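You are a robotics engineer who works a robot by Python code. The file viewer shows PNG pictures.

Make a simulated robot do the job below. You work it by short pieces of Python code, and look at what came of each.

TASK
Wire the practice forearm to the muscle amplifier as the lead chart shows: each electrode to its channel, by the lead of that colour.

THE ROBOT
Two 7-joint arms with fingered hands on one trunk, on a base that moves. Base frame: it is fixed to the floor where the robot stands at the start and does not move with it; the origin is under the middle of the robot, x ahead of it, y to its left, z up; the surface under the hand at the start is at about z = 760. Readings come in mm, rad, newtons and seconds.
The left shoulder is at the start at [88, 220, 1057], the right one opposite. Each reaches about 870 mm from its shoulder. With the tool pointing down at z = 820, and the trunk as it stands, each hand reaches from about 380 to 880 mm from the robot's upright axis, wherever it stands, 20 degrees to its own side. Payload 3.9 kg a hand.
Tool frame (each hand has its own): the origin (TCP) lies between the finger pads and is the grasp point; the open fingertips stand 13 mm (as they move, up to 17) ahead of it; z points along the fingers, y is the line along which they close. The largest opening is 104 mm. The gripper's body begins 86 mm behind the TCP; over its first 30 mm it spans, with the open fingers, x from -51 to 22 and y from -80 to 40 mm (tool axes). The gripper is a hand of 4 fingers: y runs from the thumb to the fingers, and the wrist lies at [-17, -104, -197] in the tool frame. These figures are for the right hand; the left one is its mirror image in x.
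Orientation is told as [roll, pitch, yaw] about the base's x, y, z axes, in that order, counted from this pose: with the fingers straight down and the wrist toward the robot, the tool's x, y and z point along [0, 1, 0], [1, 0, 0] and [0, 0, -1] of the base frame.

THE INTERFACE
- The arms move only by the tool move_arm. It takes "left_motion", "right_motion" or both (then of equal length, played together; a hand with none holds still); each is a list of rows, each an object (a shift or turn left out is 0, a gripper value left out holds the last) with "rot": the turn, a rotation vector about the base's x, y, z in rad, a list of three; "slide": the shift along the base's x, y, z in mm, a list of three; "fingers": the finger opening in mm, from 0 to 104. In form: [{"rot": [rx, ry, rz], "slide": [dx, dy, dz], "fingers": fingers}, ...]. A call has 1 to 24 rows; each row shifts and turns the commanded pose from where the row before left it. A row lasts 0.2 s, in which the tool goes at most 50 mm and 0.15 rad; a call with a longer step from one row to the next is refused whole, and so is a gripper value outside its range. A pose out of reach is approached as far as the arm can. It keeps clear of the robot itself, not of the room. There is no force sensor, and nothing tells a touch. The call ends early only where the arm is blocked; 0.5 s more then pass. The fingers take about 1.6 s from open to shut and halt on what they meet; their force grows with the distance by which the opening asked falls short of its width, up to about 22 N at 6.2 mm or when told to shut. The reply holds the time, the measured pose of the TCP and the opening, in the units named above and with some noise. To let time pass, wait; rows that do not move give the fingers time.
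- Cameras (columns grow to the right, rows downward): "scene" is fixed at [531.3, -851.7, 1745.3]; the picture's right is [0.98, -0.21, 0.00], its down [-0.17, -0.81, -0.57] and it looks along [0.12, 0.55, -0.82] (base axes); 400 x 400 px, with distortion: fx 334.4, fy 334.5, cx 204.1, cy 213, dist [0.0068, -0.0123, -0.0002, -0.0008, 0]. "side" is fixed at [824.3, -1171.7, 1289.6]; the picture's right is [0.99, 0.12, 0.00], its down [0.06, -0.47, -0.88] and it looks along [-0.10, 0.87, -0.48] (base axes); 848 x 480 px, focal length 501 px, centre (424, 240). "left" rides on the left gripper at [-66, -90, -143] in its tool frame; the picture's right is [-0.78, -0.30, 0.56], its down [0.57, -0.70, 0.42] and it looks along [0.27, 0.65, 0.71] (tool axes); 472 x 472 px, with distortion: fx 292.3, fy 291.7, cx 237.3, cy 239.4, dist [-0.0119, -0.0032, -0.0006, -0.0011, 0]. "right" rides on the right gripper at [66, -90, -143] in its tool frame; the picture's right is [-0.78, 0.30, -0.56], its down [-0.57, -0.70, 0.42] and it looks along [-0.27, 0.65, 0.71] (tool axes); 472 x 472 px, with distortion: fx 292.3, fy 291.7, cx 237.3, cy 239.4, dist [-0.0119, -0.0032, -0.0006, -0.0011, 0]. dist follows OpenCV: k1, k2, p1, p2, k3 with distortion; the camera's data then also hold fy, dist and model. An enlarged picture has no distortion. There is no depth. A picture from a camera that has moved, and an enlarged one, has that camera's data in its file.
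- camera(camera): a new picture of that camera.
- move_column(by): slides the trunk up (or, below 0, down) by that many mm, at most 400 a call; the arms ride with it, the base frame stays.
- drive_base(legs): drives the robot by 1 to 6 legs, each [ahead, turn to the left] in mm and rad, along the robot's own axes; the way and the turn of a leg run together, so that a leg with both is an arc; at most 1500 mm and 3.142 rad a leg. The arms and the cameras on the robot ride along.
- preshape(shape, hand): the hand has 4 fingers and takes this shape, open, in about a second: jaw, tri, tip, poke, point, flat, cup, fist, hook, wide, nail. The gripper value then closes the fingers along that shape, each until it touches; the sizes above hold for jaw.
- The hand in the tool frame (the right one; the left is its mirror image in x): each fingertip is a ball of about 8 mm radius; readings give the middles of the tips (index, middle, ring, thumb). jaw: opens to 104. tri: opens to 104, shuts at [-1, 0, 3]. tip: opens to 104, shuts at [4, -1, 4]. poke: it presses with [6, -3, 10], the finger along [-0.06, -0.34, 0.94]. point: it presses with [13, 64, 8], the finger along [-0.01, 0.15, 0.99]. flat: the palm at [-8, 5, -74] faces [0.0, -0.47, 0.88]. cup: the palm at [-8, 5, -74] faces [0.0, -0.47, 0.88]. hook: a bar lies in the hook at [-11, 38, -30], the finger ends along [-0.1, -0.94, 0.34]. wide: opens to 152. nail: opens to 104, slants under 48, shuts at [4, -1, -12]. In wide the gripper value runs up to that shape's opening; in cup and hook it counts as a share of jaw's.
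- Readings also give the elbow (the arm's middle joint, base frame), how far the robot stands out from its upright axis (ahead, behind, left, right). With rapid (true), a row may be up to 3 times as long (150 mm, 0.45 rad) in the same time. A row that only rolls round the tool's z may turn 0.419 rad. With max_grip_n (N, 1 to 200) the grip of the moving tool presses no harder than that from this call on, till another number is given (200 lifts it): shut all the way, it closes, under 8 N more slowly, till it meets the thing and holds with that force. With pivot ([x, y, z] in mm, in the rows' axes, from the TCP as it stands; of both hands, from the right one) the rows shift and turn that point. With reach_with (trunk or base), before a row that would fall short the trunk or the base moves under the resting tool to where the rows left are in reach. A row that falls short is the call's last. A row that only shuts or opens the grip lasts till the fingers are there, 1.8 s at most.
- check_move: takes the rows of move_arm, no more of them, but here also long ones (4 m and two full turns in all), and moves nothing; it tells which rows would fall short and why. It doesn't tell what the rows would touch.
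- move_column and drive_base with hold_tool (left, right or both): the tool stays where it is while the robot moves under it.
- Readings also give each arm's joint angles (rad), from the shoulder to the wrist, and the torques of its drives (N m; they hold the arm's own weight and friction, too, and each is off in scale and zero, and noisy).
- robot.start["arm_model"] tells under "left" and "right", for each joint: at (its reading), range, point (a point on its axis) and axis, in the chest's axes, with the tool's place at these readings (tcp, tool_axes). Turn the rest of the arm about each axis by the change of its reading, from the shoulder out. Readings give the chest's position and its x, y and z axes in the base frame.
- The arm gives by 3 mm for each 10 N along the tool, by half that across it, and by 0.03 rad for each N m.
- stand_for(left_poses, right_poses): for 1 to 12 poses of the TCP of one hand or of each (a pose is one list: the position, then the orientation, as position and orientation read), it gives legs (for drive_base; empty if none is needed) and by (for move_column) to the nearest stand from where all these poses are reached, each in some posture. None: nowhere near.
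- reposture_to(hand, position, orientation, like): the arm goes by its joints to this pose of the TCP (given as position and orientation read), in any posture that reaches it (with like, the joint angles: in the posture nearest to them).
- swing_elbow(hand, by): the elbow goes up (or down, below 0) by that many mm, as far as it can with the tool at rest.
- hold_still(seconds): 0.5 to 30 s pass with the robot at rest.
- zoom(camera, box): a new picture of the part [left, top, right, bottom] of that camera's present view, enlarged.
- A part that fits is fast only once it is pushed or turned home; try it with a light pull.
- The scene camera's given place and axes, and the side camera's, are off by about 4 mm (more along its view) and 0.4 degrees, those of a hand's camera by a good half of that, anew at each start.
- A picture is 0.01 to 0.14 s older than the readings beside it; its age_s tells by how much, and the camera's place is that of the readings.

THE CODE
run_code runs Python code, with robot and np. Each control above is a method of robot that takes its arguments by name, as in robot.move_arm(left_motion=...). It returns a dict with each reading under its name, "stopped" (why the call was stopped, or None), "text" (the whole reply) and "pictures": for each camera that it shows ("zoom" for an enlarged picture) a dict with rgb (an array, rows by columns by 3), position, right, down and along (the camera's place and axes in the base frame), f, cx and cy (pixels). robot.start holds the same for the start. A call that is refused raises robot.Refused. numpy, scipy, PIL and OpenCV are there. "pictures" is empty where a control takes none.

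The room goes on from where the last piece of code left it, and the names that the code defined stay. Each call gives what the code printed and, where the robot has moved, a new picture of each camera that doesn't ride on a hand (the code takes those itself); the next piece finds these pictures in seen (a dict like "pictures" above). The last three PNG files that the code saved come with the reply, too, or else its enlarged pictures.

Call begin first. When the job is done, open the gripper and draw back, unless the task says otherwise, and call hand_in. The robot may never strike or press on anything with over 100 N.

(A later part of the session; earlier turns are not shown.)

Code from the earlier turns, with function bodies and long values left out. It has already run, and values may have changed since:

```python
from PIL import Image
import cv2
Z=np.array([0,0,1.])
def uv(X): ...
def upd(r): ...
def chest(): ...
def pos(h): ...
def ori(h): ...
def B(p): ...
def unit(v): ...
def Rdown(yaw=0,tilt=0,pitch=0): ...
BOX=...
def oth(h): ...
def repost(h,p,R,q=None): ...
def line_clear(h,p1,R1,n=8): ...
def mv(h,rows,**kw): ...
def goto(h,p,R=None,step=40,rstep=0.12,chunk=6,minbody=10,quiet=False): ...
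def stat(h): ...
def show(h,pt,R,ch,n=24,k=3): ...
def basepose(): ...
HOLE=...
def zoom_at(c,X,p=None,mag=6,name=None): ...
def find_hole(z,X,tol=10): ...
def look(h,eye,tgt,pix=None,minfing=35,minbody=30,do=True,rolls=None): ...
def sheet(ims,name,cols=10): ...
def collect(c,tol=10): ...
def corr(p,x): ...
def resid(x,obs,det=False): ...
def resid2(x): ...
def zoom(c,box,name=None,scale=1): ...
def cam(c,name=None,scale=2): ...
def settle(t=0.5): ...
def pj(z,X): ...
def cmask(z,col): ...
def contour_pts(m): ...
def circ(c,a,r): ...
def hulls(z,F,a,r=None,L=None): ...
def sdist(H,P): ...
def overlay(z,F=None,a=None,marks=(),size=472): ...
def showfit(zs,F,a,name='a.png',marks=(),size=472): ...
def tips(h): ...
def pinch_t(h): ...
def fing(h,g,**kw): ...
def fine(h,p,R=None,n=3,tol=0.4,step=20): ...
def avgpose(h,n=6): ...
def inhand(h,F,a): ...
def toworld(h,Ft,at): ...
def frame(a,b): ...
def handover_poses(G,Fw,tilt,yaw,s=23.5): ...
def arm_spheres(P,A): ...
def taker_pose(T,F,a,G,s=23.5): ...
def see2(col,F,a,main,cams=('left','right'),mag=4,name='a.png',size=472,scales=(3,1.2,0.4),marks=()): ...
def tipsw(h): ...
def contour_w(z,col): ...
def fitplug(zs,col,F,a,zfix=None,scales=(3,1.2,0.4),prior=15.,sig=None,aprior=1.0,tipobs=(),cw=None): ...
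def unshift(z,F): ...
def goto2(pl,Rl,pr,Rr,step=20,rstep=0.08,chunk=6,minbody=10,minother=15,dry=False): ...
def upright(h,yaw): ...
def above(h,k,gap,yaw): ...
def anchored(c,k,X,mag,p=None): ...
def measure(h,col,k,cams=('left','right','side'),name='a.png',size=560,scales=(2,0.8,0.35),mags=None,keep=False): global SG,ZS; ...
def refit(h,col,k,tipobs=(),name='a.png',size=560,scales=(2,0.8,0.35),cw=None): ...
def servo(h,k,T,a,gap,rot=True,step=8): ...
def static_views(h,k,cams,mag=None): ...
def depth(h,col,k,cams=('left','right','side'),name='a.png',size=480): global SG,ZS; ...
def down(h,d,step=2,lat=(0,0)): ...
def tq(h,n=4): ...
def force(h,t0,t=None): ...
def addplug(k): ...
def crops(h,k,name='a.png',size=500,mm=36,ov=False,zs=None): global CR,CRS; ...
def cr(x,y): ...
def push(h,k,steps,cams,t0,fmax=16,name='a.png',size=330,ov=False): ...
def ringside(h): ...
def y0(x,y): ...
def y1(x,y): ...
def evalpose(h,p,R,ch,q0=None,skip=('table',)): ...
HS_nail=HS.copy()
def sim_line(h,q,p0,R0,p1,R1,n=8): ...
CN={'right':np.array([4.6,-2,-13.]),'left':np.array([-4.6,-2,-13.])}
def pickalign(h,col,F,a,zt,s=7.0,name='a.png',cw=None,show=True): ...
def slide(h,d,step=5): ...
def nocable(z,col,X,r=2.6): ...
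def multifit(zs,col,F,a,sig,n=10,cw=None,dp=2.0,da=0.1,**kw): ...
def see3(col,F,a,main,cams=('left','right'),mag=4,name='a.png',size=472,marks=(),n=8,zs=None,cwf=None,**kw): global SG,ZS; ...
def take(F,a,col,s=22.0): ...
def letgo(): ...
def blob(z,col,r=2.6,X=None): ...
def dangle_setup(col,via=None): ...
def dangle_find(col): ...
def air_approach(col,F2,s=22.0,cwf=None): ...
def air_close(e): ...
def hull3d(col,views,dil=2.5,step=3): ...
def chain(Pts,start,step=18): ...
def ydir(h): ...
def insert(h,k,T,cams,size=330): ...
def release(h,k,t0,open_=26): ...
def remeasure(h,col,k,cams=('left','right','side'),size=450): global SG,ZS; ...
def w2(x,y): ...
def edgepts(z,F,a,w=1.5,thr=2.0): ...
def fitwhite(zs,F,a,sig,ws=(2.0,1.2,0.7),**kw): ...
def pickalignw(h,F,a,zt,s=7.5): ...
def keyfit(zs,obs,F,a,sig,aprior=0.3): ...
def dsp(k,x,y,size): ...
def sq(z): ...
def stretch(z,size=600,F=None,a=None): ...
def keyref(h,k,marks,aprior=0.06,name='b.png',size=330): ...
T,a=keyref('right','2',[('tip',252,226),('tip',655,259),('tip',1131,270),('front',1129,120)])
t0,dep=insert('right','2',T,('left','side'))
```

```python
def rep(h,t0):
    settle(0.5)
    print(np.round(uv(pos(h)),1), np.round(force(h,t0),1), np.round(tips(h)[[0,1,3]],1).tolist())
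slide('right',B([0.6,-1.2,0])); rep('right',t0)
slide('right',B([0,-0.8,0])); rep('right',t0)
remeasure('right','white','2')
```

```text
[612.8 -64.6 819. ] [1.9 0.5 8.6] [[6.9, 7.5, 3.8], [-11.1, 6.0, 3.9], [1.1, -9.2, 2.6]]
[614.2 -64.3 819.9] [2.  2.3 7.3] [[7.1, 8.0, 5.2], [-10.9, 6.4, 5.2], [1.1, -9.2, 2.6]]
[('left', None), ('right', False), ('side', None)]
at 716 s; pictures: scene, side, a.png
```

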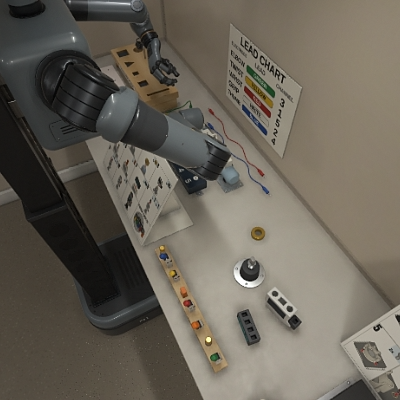

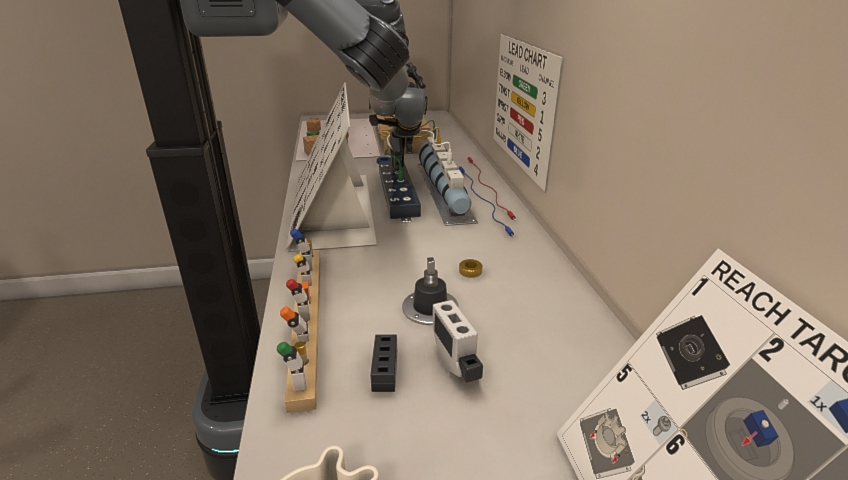

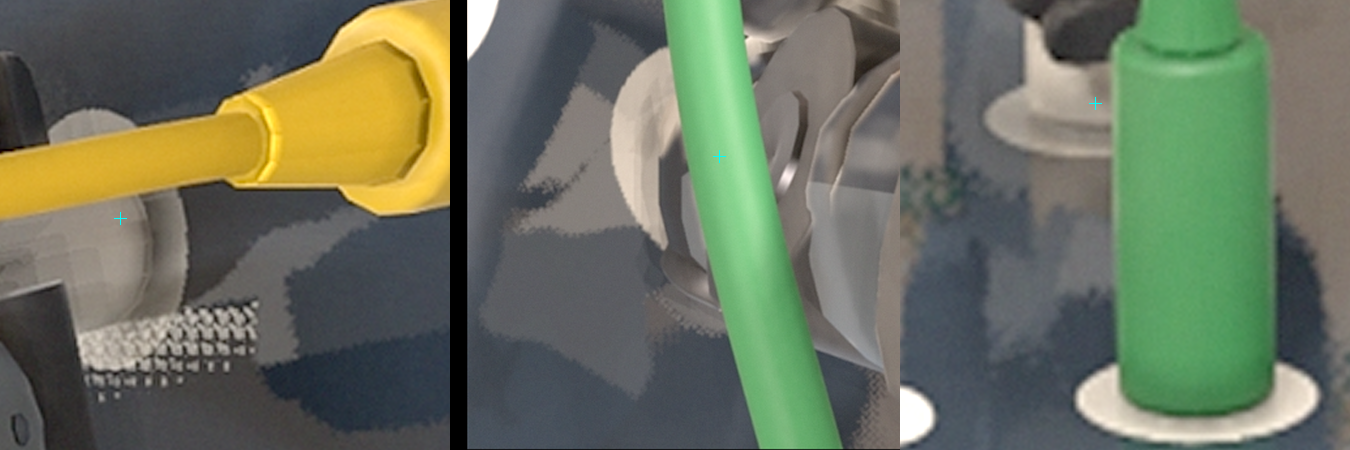

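```python
slide('right',B([0.3,0.4,-2.0])); rep('right',t0)
slide('right',B([0,0,-1.5])); rep('right',t0)
remeasure('right','white','2')
```

```text
[612.4 -64.7 819. ] [1.5 1.  9.8] [[7.1, 8.0, 5.2], [-10.5, 5.8, 3.1], [1.1, -9.2, 2.6]]
[612.4 -64.6 818.8] [ 1.2  0.8 11.6] [[7.0, 8.6, 4.4], [-10.5, 5.8, 3.1], [1.1, -9.2, 2.6]]
[('left', None), ('right', False), ('side', None)]
at 718 s; pictures: scene, side, a.png
```

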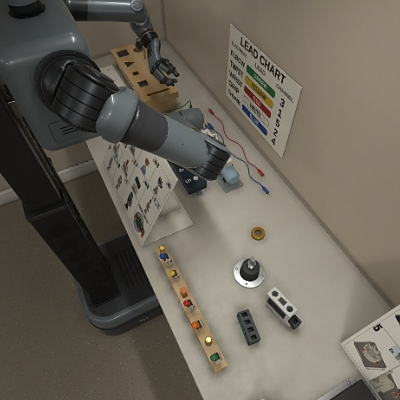

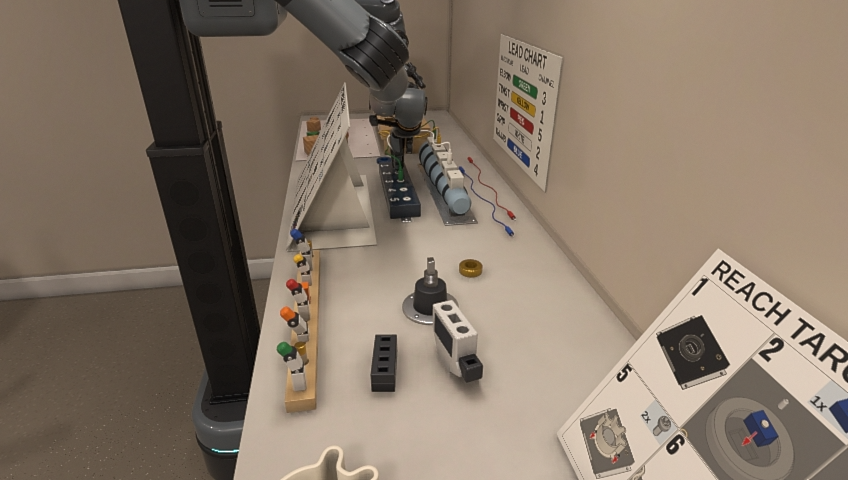

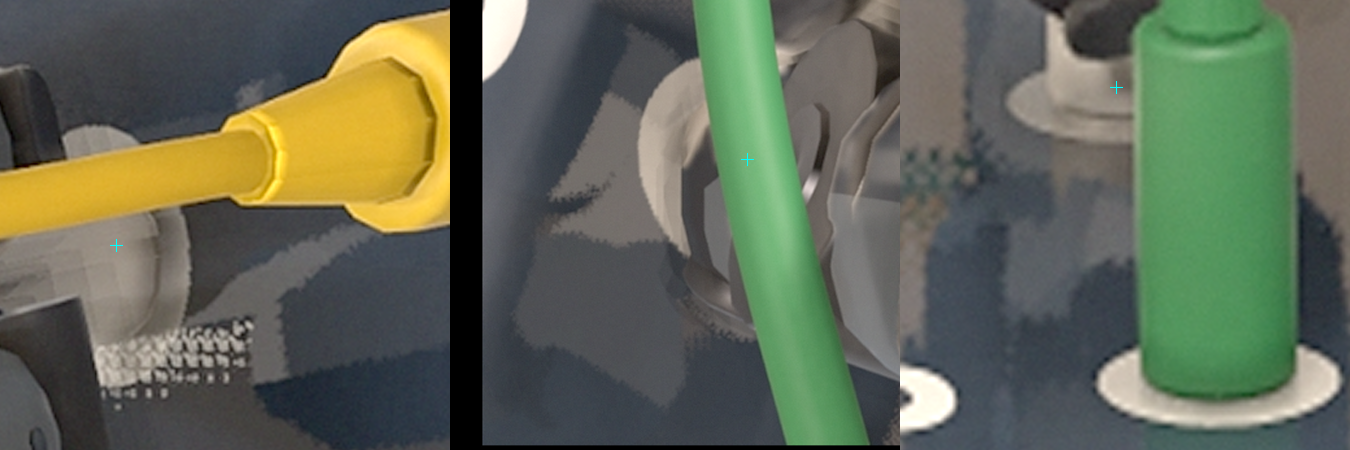

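```python
slide('right',B([0,0,-1.2])); rep('right',t0)
release('right','2',t0,24)
stat('right')
zs=static_views('right','2',('left','side'))
print(type(zs))
remeasure('right','white','2')
```

```text
[612.3 -64.5 818.6] [ 0.8 -0.5 14.9] [[7.4, 7.2, 4.0], [-10.5, 5.8, 3.1], [1.1, -9.2, 2.6]]
unloaded [ 0.35 -0.32 -0.84] pull [ 1.31  1.6  -2.68] z 819.5
right uvz [612.55 -64.77 819.4 ] z [-0.05  0.04 -1.  ] y [0.04 1.   0.04] q [ 0.82  0.45 -1.6   1.63  0.96 -0.5  -0.09] grip 25.2 {'body': ('p3', 28), 'fing': ('p3', -11), 'other': 117}
<class 'list'>
[('left', None), ('right', False), ('side', None)]
at 725 s; pictures: scene, side, a.png
```

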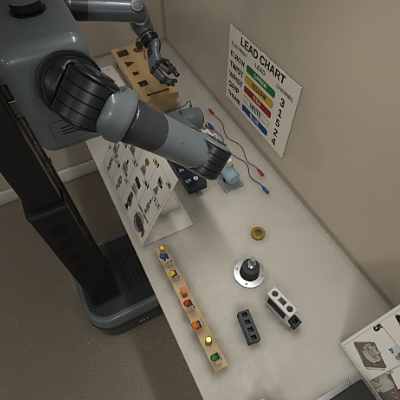

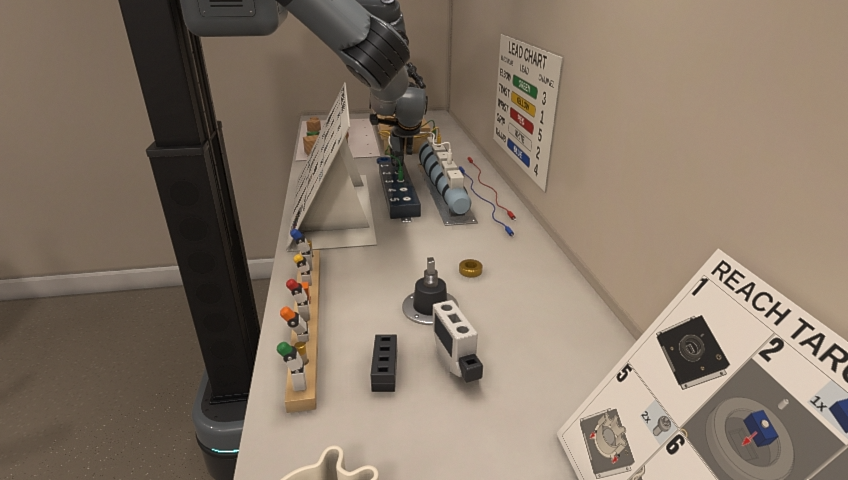

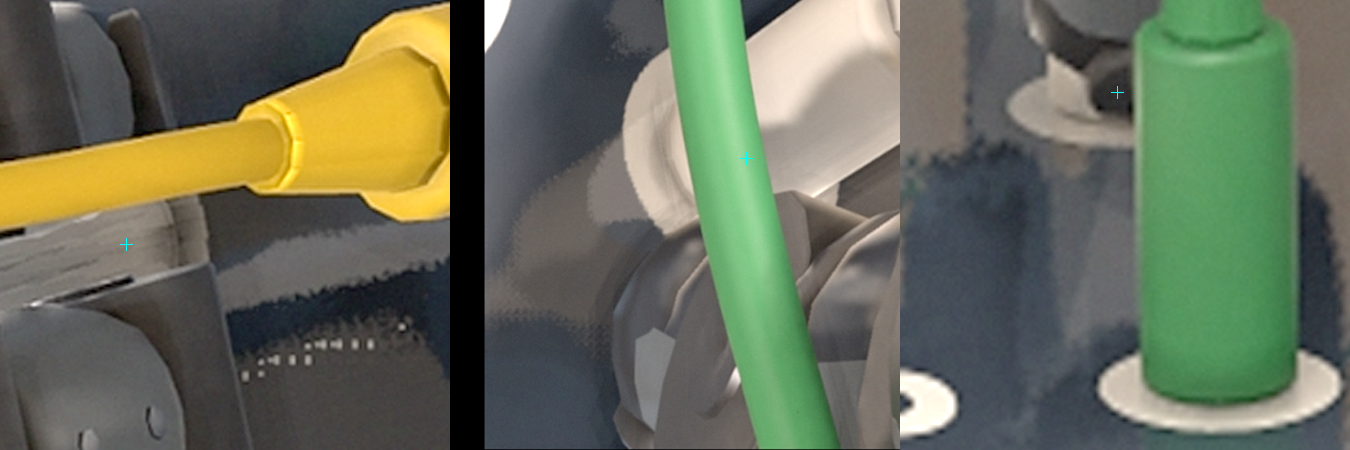

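```python
t1=tq('right')
slide('right',B([2,0,30])); rep('right',t1)
cam('left','l.png')
slide('right',B([4,0,35])); rep('right',t1)
cam('left','l2.png'); cam('right','r.png')
```

```text
[616.4 -65.5 848.4] [-0.1  0.4 -1.3] [[9.3, 20.4, 3.6], [-10.7, 19.5, 2.7], [-0.4, -21.2, 2.3]]
[618.6 -66.5 881.8] [ 0.9 -0.1 -6.5] [[8.9, 19.5, 4.2], [-11.0, 19.5, 4.2], [-0.4, -21.2, 2.3]]
at 732 s; pictures: scene, side, l.png, l2.png, r.png
```

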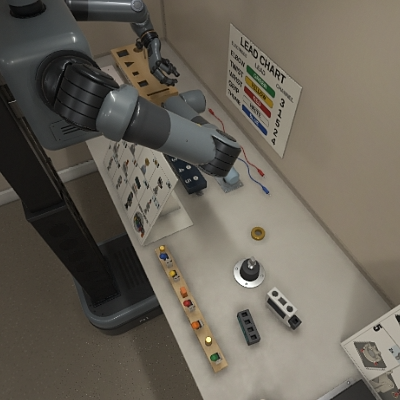

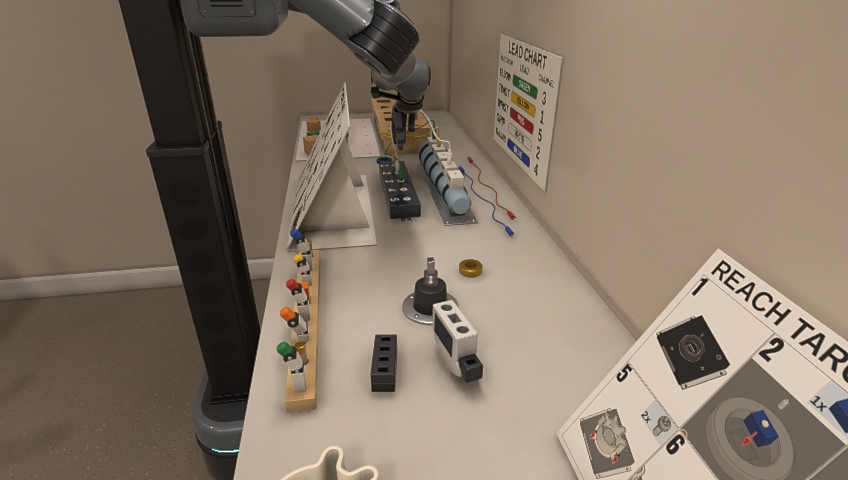

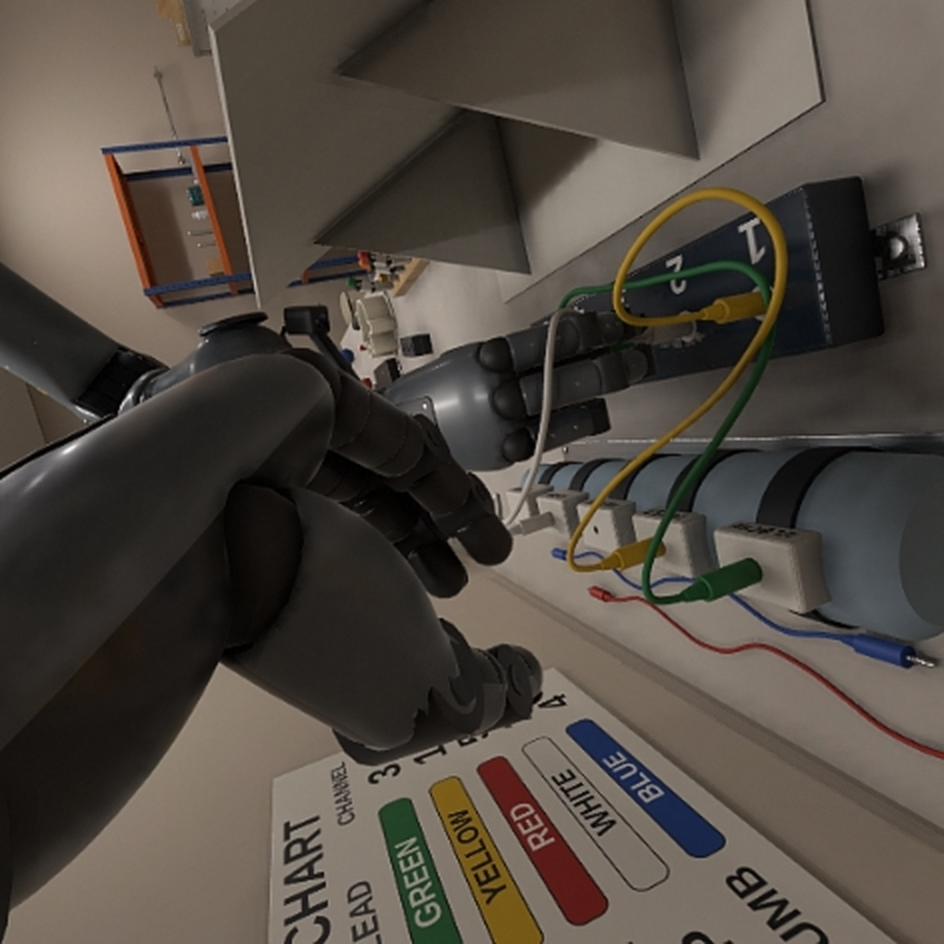

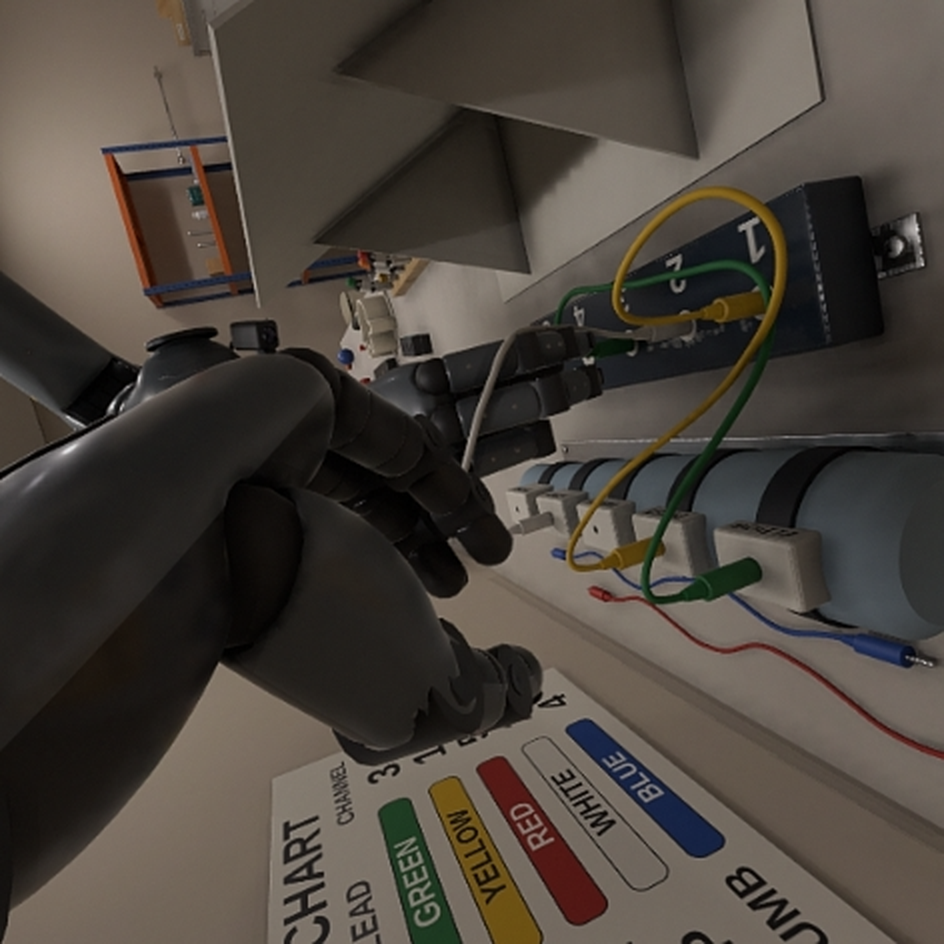

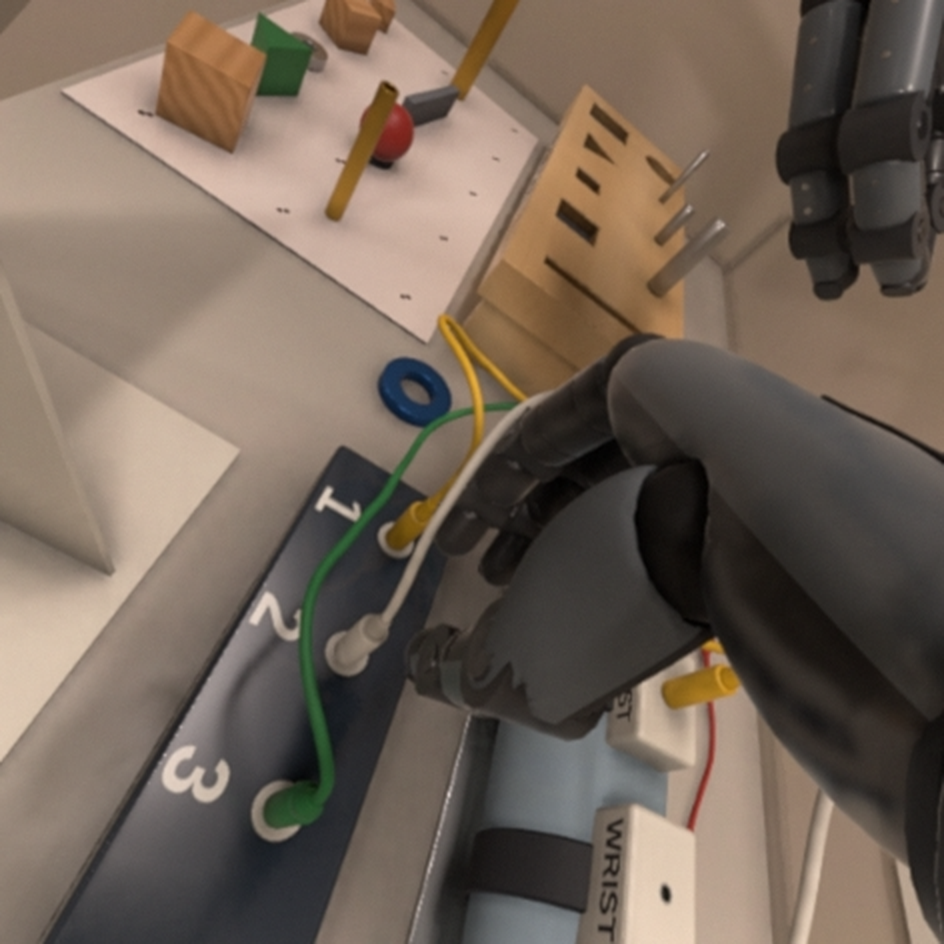

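```python
slide('right',B([0,-15,-3])); rep('right',t1)
slide('right',B([0,-25,3])); rep('right',t1)
stat('right')
cam('left','l2.png'); cam('right','r.png'); zoom_at('side',B([660,-110,880]),None,3.5); 
```

```text
[618.2 -80.5 880.7] [-0.5  0.2 -0.2] [[8.8, 20.5, 3.8], [-11.0, 19.5, 4.2], [-0.4, -21.2, 2.3]]
[ 618.6 -105.7  882.1] [-0.5  1.3 -1.5] [[8.8, 20.5, 3.8], [-11.0, 19.5, 4.2], [-0.4, -21.2, 2.3]]
right uvz [ 618.58 -105.67  882.1 ] z [-0.05  0.04 -1.  ] y [0.04 1.   0.04] q [ 0.87  0.67 -1.54  1.89  1.   -0.58 -0.07] grip 24.0 {'body': ('sign', 34), 'fing': ('p3', 6), 'other': 131}
at 737 s; pictures: scene, side, l2.png, r.png
```

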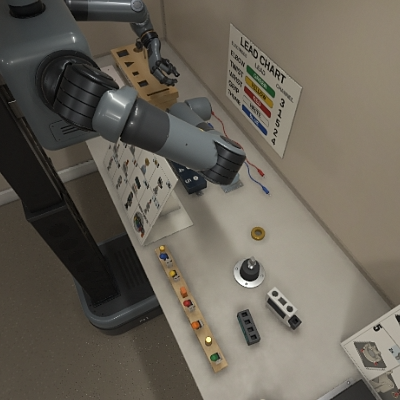

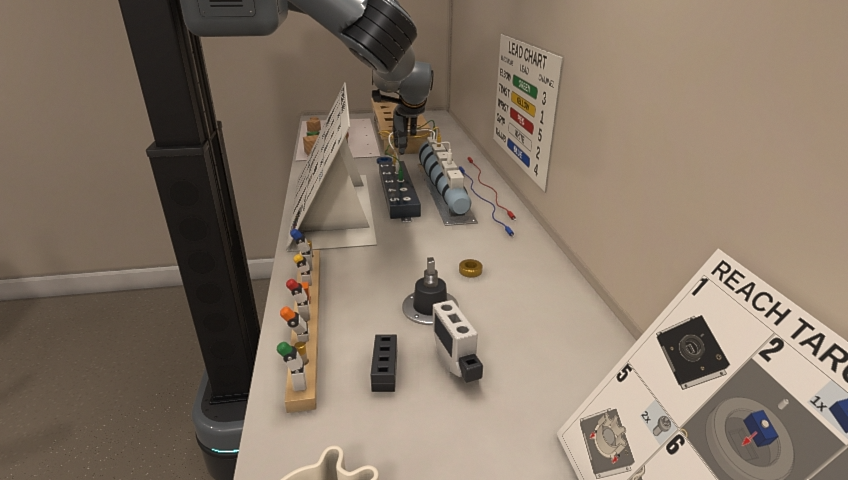

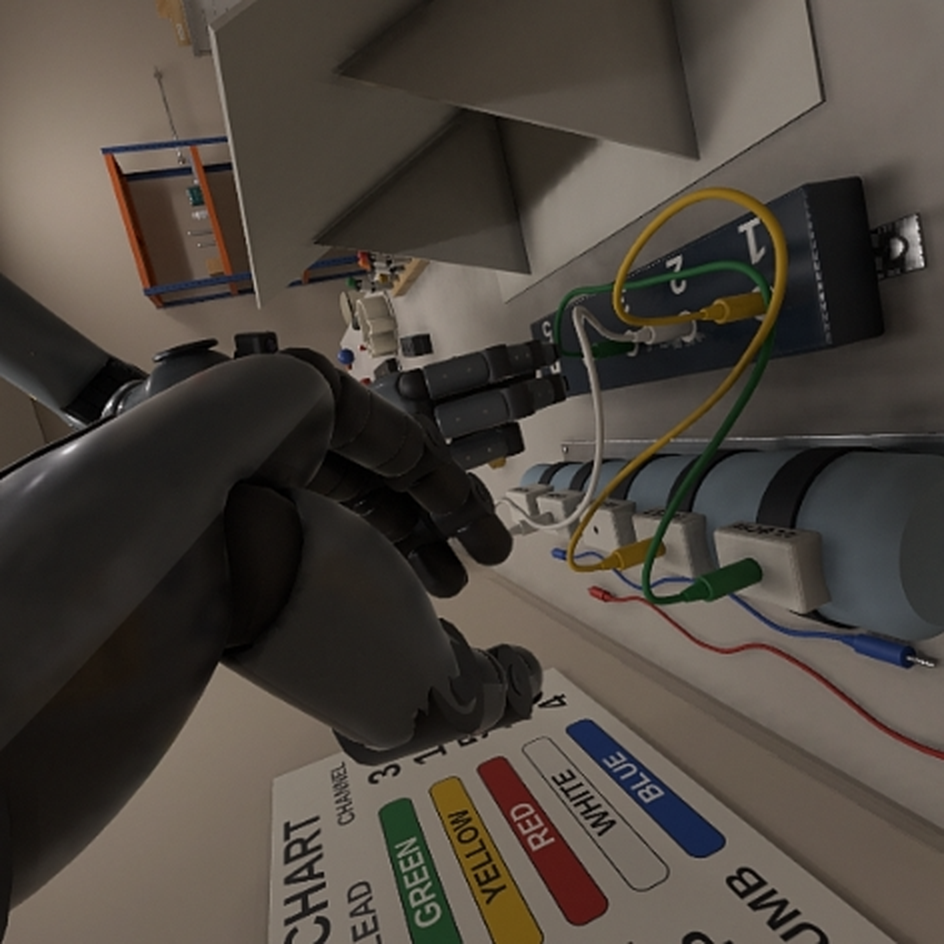

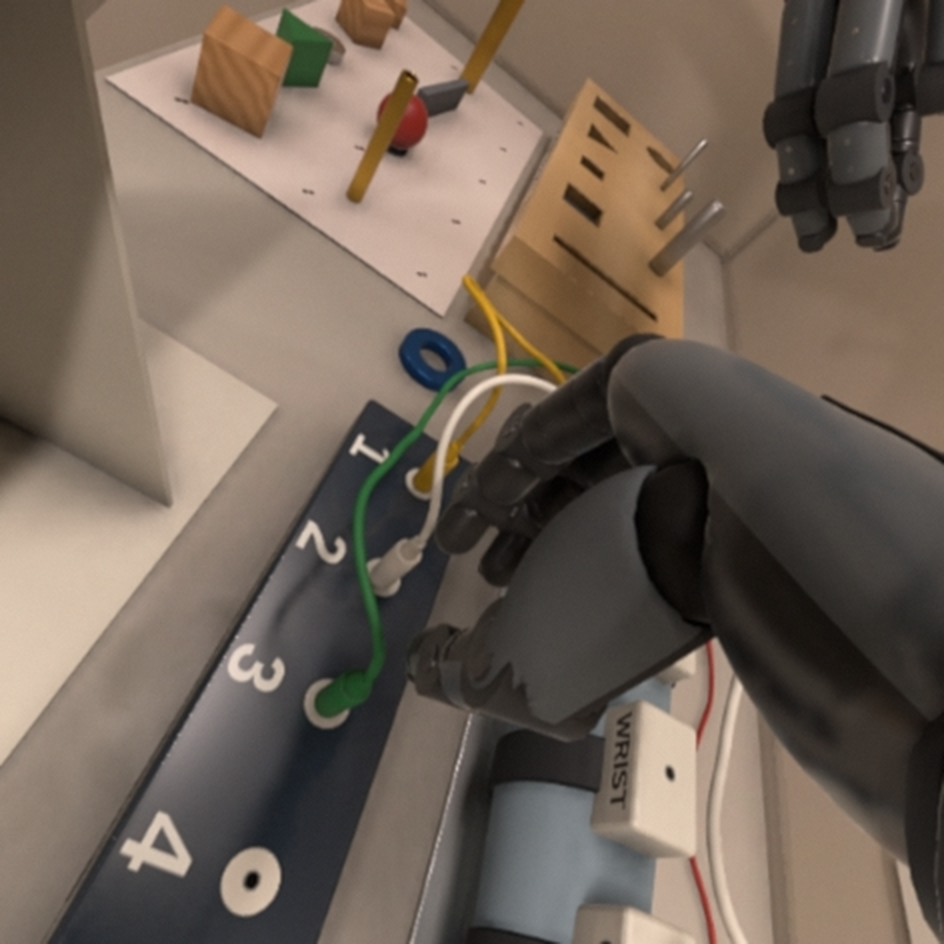

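```python
slide('right',B([8,-20,60])); rep('right',t1)
stat('right')
addplug('2')
def flush(ks,cams,name='a.png',size=300,mm=44):
    rows=[]
    for c in cams:
        ims=[]
        for k in ks:
            X=B(HOLE[k])
            P=cam(c) if False else None
            d=np.linalg.norm(X-campos(c))
            f0={'side':501,'scene':334.4}.get(c,292.3)
            z=zoom_at(c,X+Z*12,None,6)
            q=pj(z,X+Z*12); s=z['f']/d
            kk=size/(mm*s)
            M=np.array([[kk,0,size/2-kk*q[0]],[0,kk,size/2-kk*q[1]]],np.float32)
            g=cv2.warpAffine(z['rgb'],M,(size,size),flags=cv2.INTER_CUBIC).astype(np.float32)
            g=np.clip(g*(250/max(60,np.percentile(g,99.5))),0,255).astype(np.uint8)
            cv2.putText(g,k,(4,16),cv2.FONT_HERSHEY_SIMPLEX,0.55,(0,255,255),1)
            ims.append(g)
        rows.append(np.hstack(ims))
    Image.fromarray(np.vstack(rows)).save(name)
def campos(c):
    return np.array(robot.camera(camera=c)['pictures'][c]['position'])
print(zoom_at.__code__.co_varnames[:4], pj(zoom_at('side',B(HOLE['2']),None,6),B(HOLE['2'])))
flush(['1','2','3','TWIST','GRIP'],['side','left'])
cam('right','r.png')
```

```text
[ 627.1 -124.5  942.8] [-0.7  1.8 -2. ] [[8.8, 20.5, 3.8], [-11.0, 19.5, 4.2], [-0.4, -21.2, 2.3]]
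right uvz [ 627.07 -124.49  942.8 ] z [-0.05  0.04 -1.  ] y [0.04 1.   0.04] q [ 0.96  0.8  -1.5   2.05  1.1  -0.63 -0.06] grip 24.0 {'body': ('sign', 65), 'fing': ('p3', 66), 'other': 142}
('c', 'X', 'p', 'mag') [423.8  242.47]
at 740 s; pictures: scene, side, a.png, r.png
```

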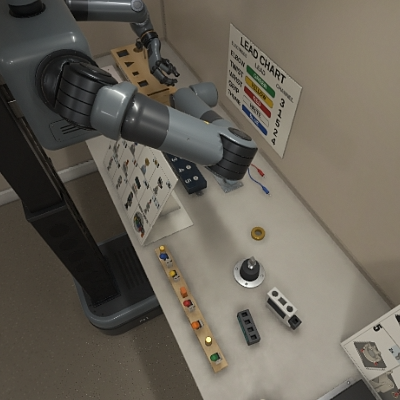

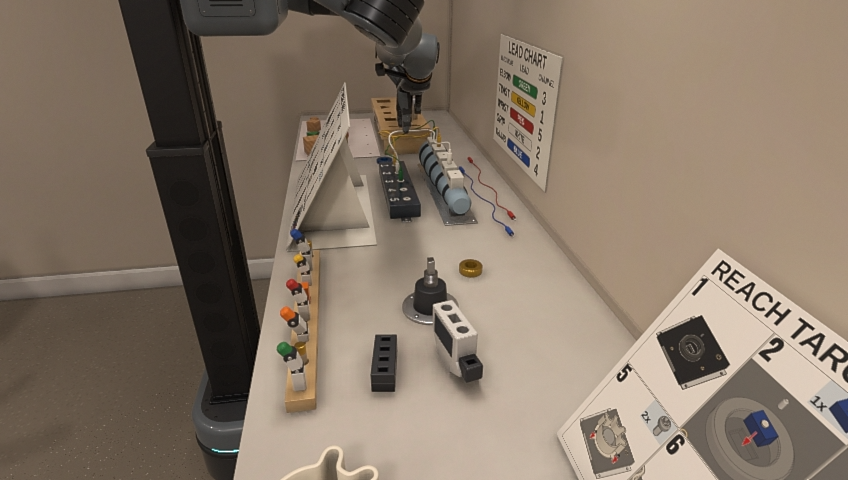

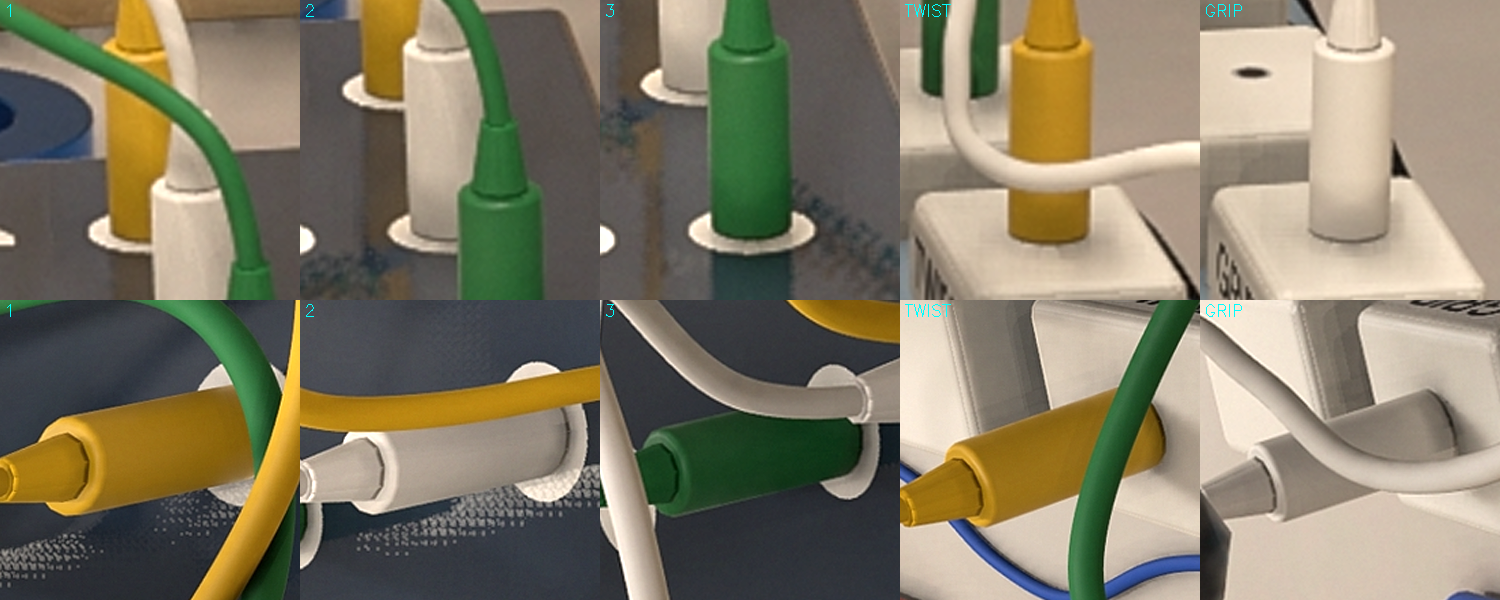

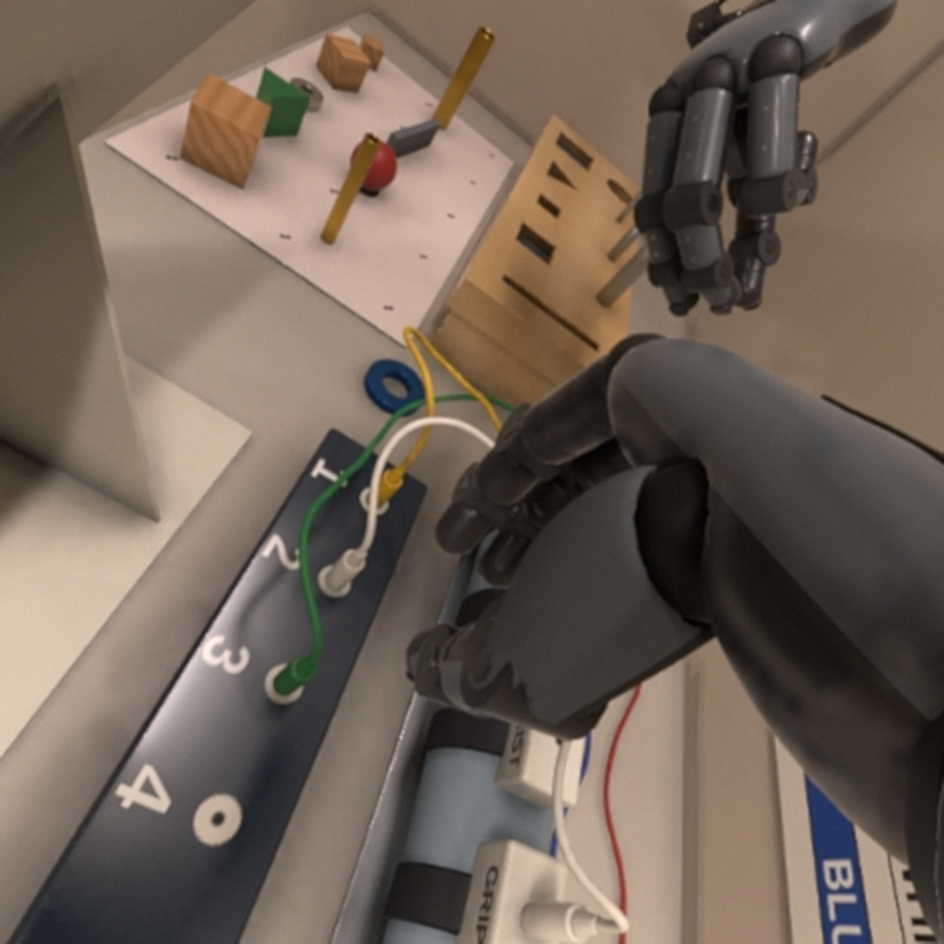

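```python
print(chest() if callable(chest) else chest)
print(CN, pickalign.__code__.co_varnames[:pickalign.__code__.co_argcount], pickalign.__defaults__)
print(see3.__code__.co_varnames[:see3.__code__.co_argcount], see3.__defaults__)
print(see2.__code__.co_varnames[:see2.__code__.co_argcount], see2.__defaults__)
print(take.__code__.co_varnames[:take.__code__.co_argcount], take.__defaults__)
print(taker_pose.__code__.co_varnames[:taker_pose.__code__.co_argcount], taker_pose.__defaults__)
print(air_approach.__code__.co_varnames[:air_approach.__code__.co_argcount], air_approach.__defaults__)
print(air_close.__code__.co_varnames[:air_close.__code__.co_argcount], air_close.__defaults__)
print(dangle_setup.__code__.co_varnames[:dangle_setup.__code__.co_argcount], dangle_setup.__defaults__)
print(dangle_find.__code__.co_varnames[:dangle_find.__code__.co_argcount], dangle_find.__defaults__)
print({k:np.round(np.array(v,dtype=object)[:2].tolist(),0).tolist() if False else v for k,v in BOX.items()} if isinstance(BOX,dict) else BOX)
goto('left',B([730,80,1150]),Rdown(-60,20),step=25,rstep=0.12)
goto('right',B([660,-230,1030]),Rdown(75,10),step=25,rstep=0.1)
goto('right',B([760,-420,1000]),Rdown(20,10),step=25,rstep=0.1)
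```

```text
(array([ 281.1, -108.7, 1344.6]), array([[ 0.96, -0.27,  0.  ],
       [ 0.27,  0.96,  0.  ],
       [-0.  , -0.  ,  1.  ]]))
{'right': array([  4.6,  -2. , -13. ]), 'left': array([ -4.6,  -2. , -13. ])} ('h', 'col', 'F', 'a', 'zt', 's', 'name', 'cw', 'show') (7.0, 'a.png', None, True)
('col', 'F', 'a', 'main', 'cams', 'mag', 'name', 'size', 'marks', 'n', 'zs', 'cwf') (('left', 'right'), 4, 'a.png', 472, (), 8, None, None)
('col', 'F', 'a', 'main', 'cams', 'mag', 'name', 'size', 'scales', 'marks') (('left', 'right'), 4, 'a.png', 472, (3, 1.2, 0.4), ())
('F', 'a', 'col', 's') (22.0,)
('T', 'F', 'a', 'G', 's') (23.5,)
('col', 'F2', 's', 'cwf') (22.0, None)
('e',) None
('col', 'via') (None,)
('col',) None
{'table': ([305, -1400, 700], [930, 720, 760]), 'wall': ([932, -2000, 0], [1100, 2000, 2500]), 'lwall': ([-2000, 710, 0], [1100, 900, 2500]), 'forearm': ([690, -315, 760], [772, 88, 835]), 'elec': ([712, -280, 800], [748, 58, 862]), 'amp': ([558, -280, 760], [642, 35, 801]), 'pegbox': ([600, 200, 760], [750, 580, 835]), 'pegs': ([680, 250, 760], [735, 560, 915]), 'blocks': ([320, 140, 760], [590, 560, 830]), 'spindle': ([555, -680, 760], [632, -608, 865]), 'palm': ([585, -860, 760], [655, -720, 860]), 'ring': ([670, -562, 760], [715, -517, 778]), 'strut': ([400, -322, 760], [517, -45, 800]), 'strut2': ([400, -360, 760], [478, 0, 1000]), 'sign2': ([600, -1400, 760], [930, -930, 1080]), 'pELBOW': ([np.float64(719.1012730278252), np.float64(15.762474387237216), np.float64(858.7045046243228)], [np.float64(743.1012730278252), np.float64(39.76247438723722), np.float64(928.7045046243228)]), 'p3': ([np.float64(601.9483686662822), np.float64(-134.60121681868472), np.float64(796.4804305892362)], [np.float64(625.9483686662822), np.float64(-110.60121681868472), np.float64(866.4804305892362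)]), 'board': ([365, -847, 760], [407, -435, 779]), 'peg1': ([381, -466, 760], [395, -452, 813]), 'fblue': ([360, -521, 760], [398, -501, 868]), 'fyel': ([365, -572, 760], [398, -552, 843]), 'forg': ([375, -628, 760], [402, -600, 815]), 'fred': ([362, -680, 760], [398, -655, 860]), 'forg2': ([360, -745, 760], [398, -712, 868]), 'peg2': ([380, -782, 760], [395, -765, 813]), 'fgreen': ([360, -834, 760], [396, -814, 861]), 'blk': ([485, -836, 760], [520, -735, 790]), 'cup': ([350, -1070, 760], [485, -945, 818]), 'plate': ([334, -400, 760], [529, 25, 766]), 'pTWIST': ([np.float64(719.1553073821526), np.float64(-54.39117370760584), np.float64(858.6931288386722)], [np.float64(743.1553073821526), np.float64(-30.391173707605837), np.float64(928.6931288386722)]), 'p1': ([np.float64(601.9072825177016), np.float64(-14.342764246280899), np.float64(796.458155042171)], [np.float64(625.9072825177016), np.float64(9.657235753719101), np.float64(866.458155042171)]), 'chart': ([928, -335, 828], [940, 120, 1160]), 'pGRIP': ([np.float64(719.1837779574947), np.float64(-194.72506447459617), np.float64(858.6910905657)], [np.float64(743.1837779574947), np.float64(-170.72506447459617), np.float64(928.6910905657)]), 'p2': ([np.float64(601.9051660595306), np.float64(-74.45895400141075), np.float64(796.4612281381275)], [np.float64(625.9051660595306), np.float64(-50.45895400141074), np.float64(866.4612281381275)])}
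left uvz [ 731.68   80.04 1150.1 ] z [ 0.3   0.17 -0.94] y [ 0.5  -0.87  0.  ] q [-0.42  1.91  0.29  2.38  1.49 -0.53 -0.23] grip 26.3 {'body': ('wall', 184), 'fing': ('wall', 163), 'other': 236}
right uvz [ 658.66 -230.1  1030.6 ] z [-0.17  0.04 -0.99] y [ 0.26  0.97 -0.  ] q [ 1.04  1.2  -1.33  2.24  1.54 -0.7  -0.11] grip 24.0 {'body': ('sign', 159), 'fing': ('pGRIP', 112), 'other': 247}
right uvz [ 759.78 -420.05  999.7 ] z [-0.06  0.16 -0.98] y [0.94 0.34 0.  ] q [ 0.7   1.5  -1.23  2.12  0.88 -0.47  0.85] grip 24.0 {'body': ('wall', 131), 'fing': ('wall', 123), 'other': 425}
at 749 s; pictures: scene, side
```

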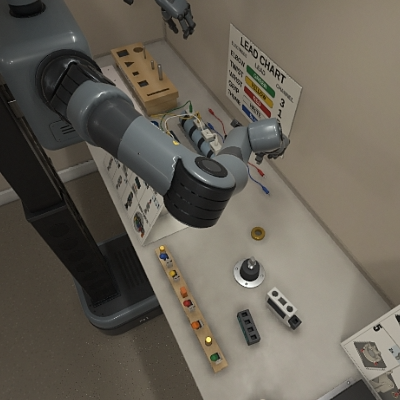

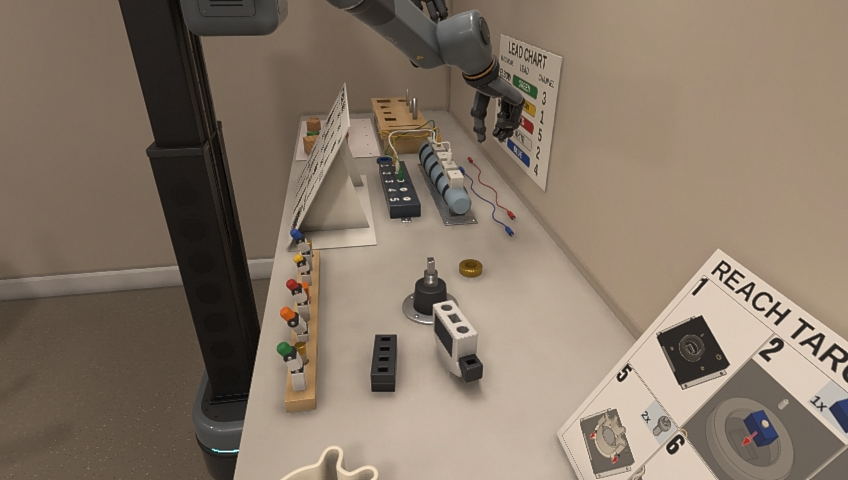

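```python
upd(robot.preshape(shape='nail',hand='right')); fing('right',22); HS=HS_nail
upd(robot.move_column(by=-50))
stat('left')
F=B([829,-406,765.7]); a=B([0,-1,0])
R=Rdown(-12,0)
ph=F-a*7.5+Z*3.3-R@CN['right']
print(uv(ph))
goto('right',ph+Z*60,R,step=25,rstep=0.1)
settle(0.5)
F,a,zs=see3('blue',F,a,'right',cams=('right','side')) if False else (F,a,None)
r=see3('blue',F,a,'right',cams=('right','side'))
print(len(r), uv(r[0]), uv(r[1]))
```

```text
left uvz [ 731.02   81.7  1100.5 ] z [ 0.3   0.17 -0.94] y [ 0.5  -0.87  0.  ] q [-0.39  1.91  0.25  2.38  1.49 -0.52 -0.23] grip 26.3 {'body': ('chart', 184), 'fing': ('chart', 159), 'other': 431}
[ 830.   -403.42  756.  ]
right uvz [ 829.76 -403.2   816.2 ] z [ 0.  0. -1.] y [ 0.98 -0.2   0.  ] q [ 0.57  0.89 -1.19  1.61  0.22 -0.93  1.47] grip 21.9 {'body': ('wall', 73), 'fing': ('wall', 45), 'other': 348}
fit [ 829.75 -408.55  762.95] [ 0.06 -1.   -0.03] [431, 72] [[0.0, 0.0], [0.1, -1.8]]
3 [ 829.75 -408.55  762.95] [ 0.06 -1.   -0.03]
at 757 s; pictures: scene, side, a.png
```

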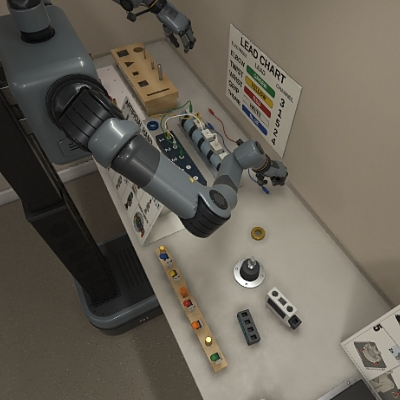

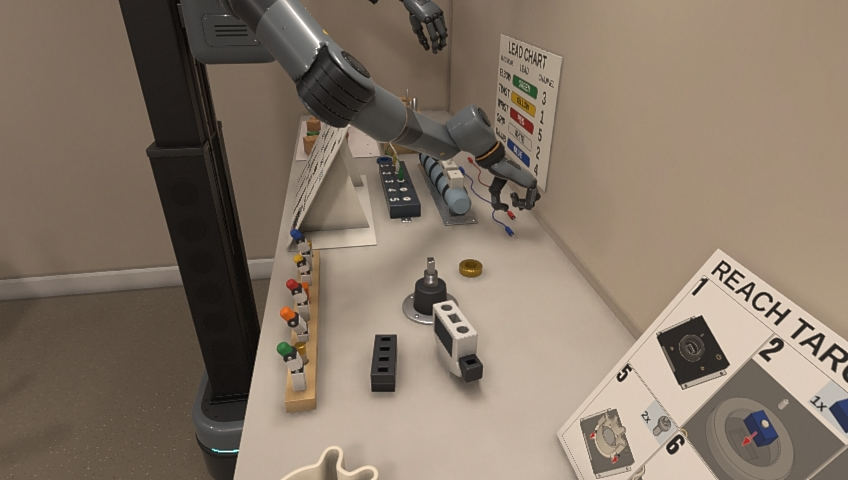

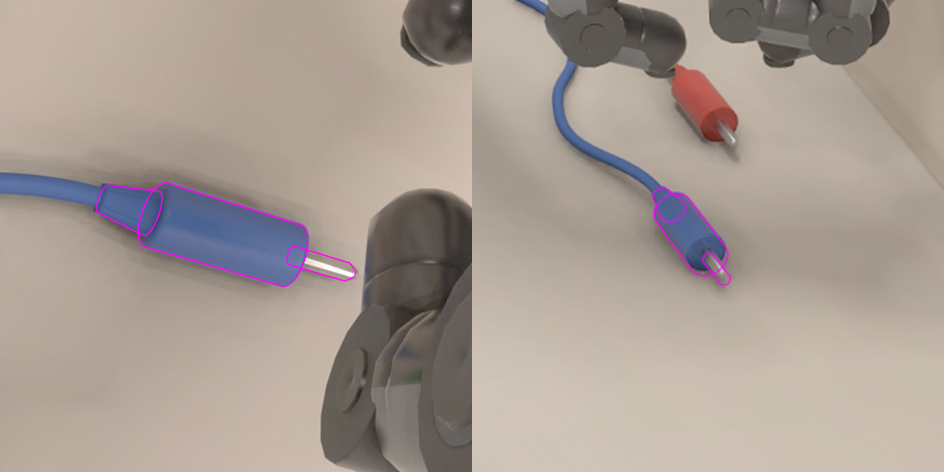

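```python
F=B([829.3,-406.5,765.7]); a=unit(B([0.06,-1,0]))
R=Rdown(-9,0)
ph=F-a*7.5+Z*3.3-R@CN['right']
goto('right',ph+Z*18,R,step=12,rstep=0.1)
settle(0.5)
F,a,d=pickalign('right','blue',F,a,761)
print(uv(F),uv(a),uv(d))
```

```text
right uvz [ 831.57 -405.19  774.6 ] z [ 0. -0. -1.] y [ 0.99 -0.15  0.  ] q [ 0.56  0.83 -1.24  1.46  0.18 -0.8   1.47] grip 21.9 {'body': ('elec', 50), 'fing': ('table', 18), 'other': 373}
plug [ 829.52 -406.89  765.71] [ 0.04 -1.    0.  ] [223] move [ -1.07   0.43 -13.8 ]
[ 829.52 -406.89  765.71] [ 0.04 -1.    0.  ] [ -1.07   0.43 -13.8 ]
at 758 s; pictures: scene, side, a.png
```

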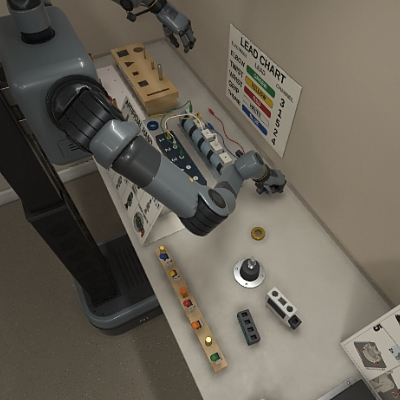

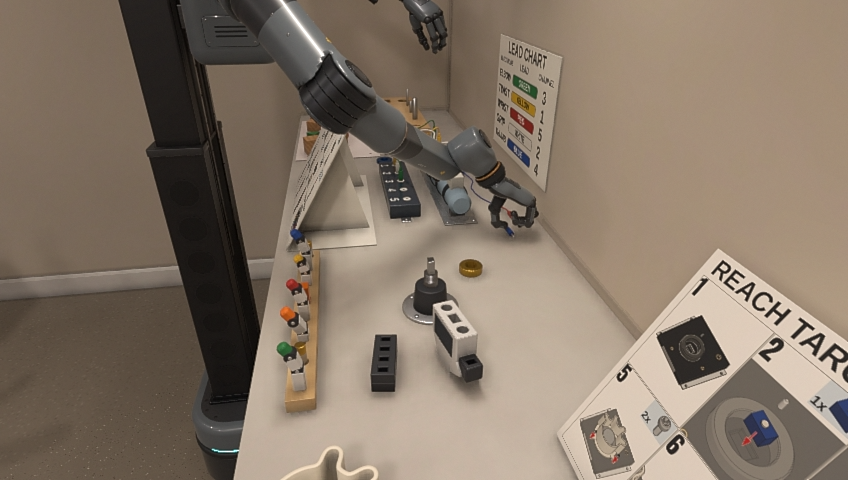

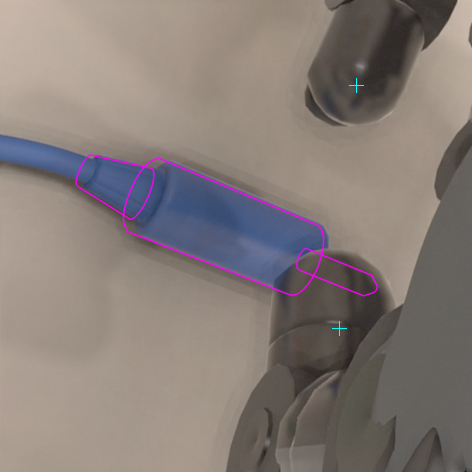

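```python
slide('right',d); settle(0.5)
F,a,d=pickalign('right','blue',F,a,755.3)
print(uv(F),uv(a),uv(d)); stat('right')
```

```text
plug [ 828.86 -406.64  765.68] [ 0.03 -1.   -0.  ] [349] move [-0.02 -1.15 -6.9 ]
[ 828.86 -406.64  765.68] [ 0.03 -1.   -0.  ] [-0.02 -1.15 -6.9 ]
right uvz [ 829.92 -403.36  762.2 ] z [ 0. -0. -1.] y [ 0.99 -0.15  0.  ] q [ 0.55  0.79 -1.24  1.42  0.15 -0.78  1.48] grip 21.9 {'body': ('elec', 38), 'fing': ('table', 5), 'other': 376}
at 760 s; pictures: scene, side, a.png
```

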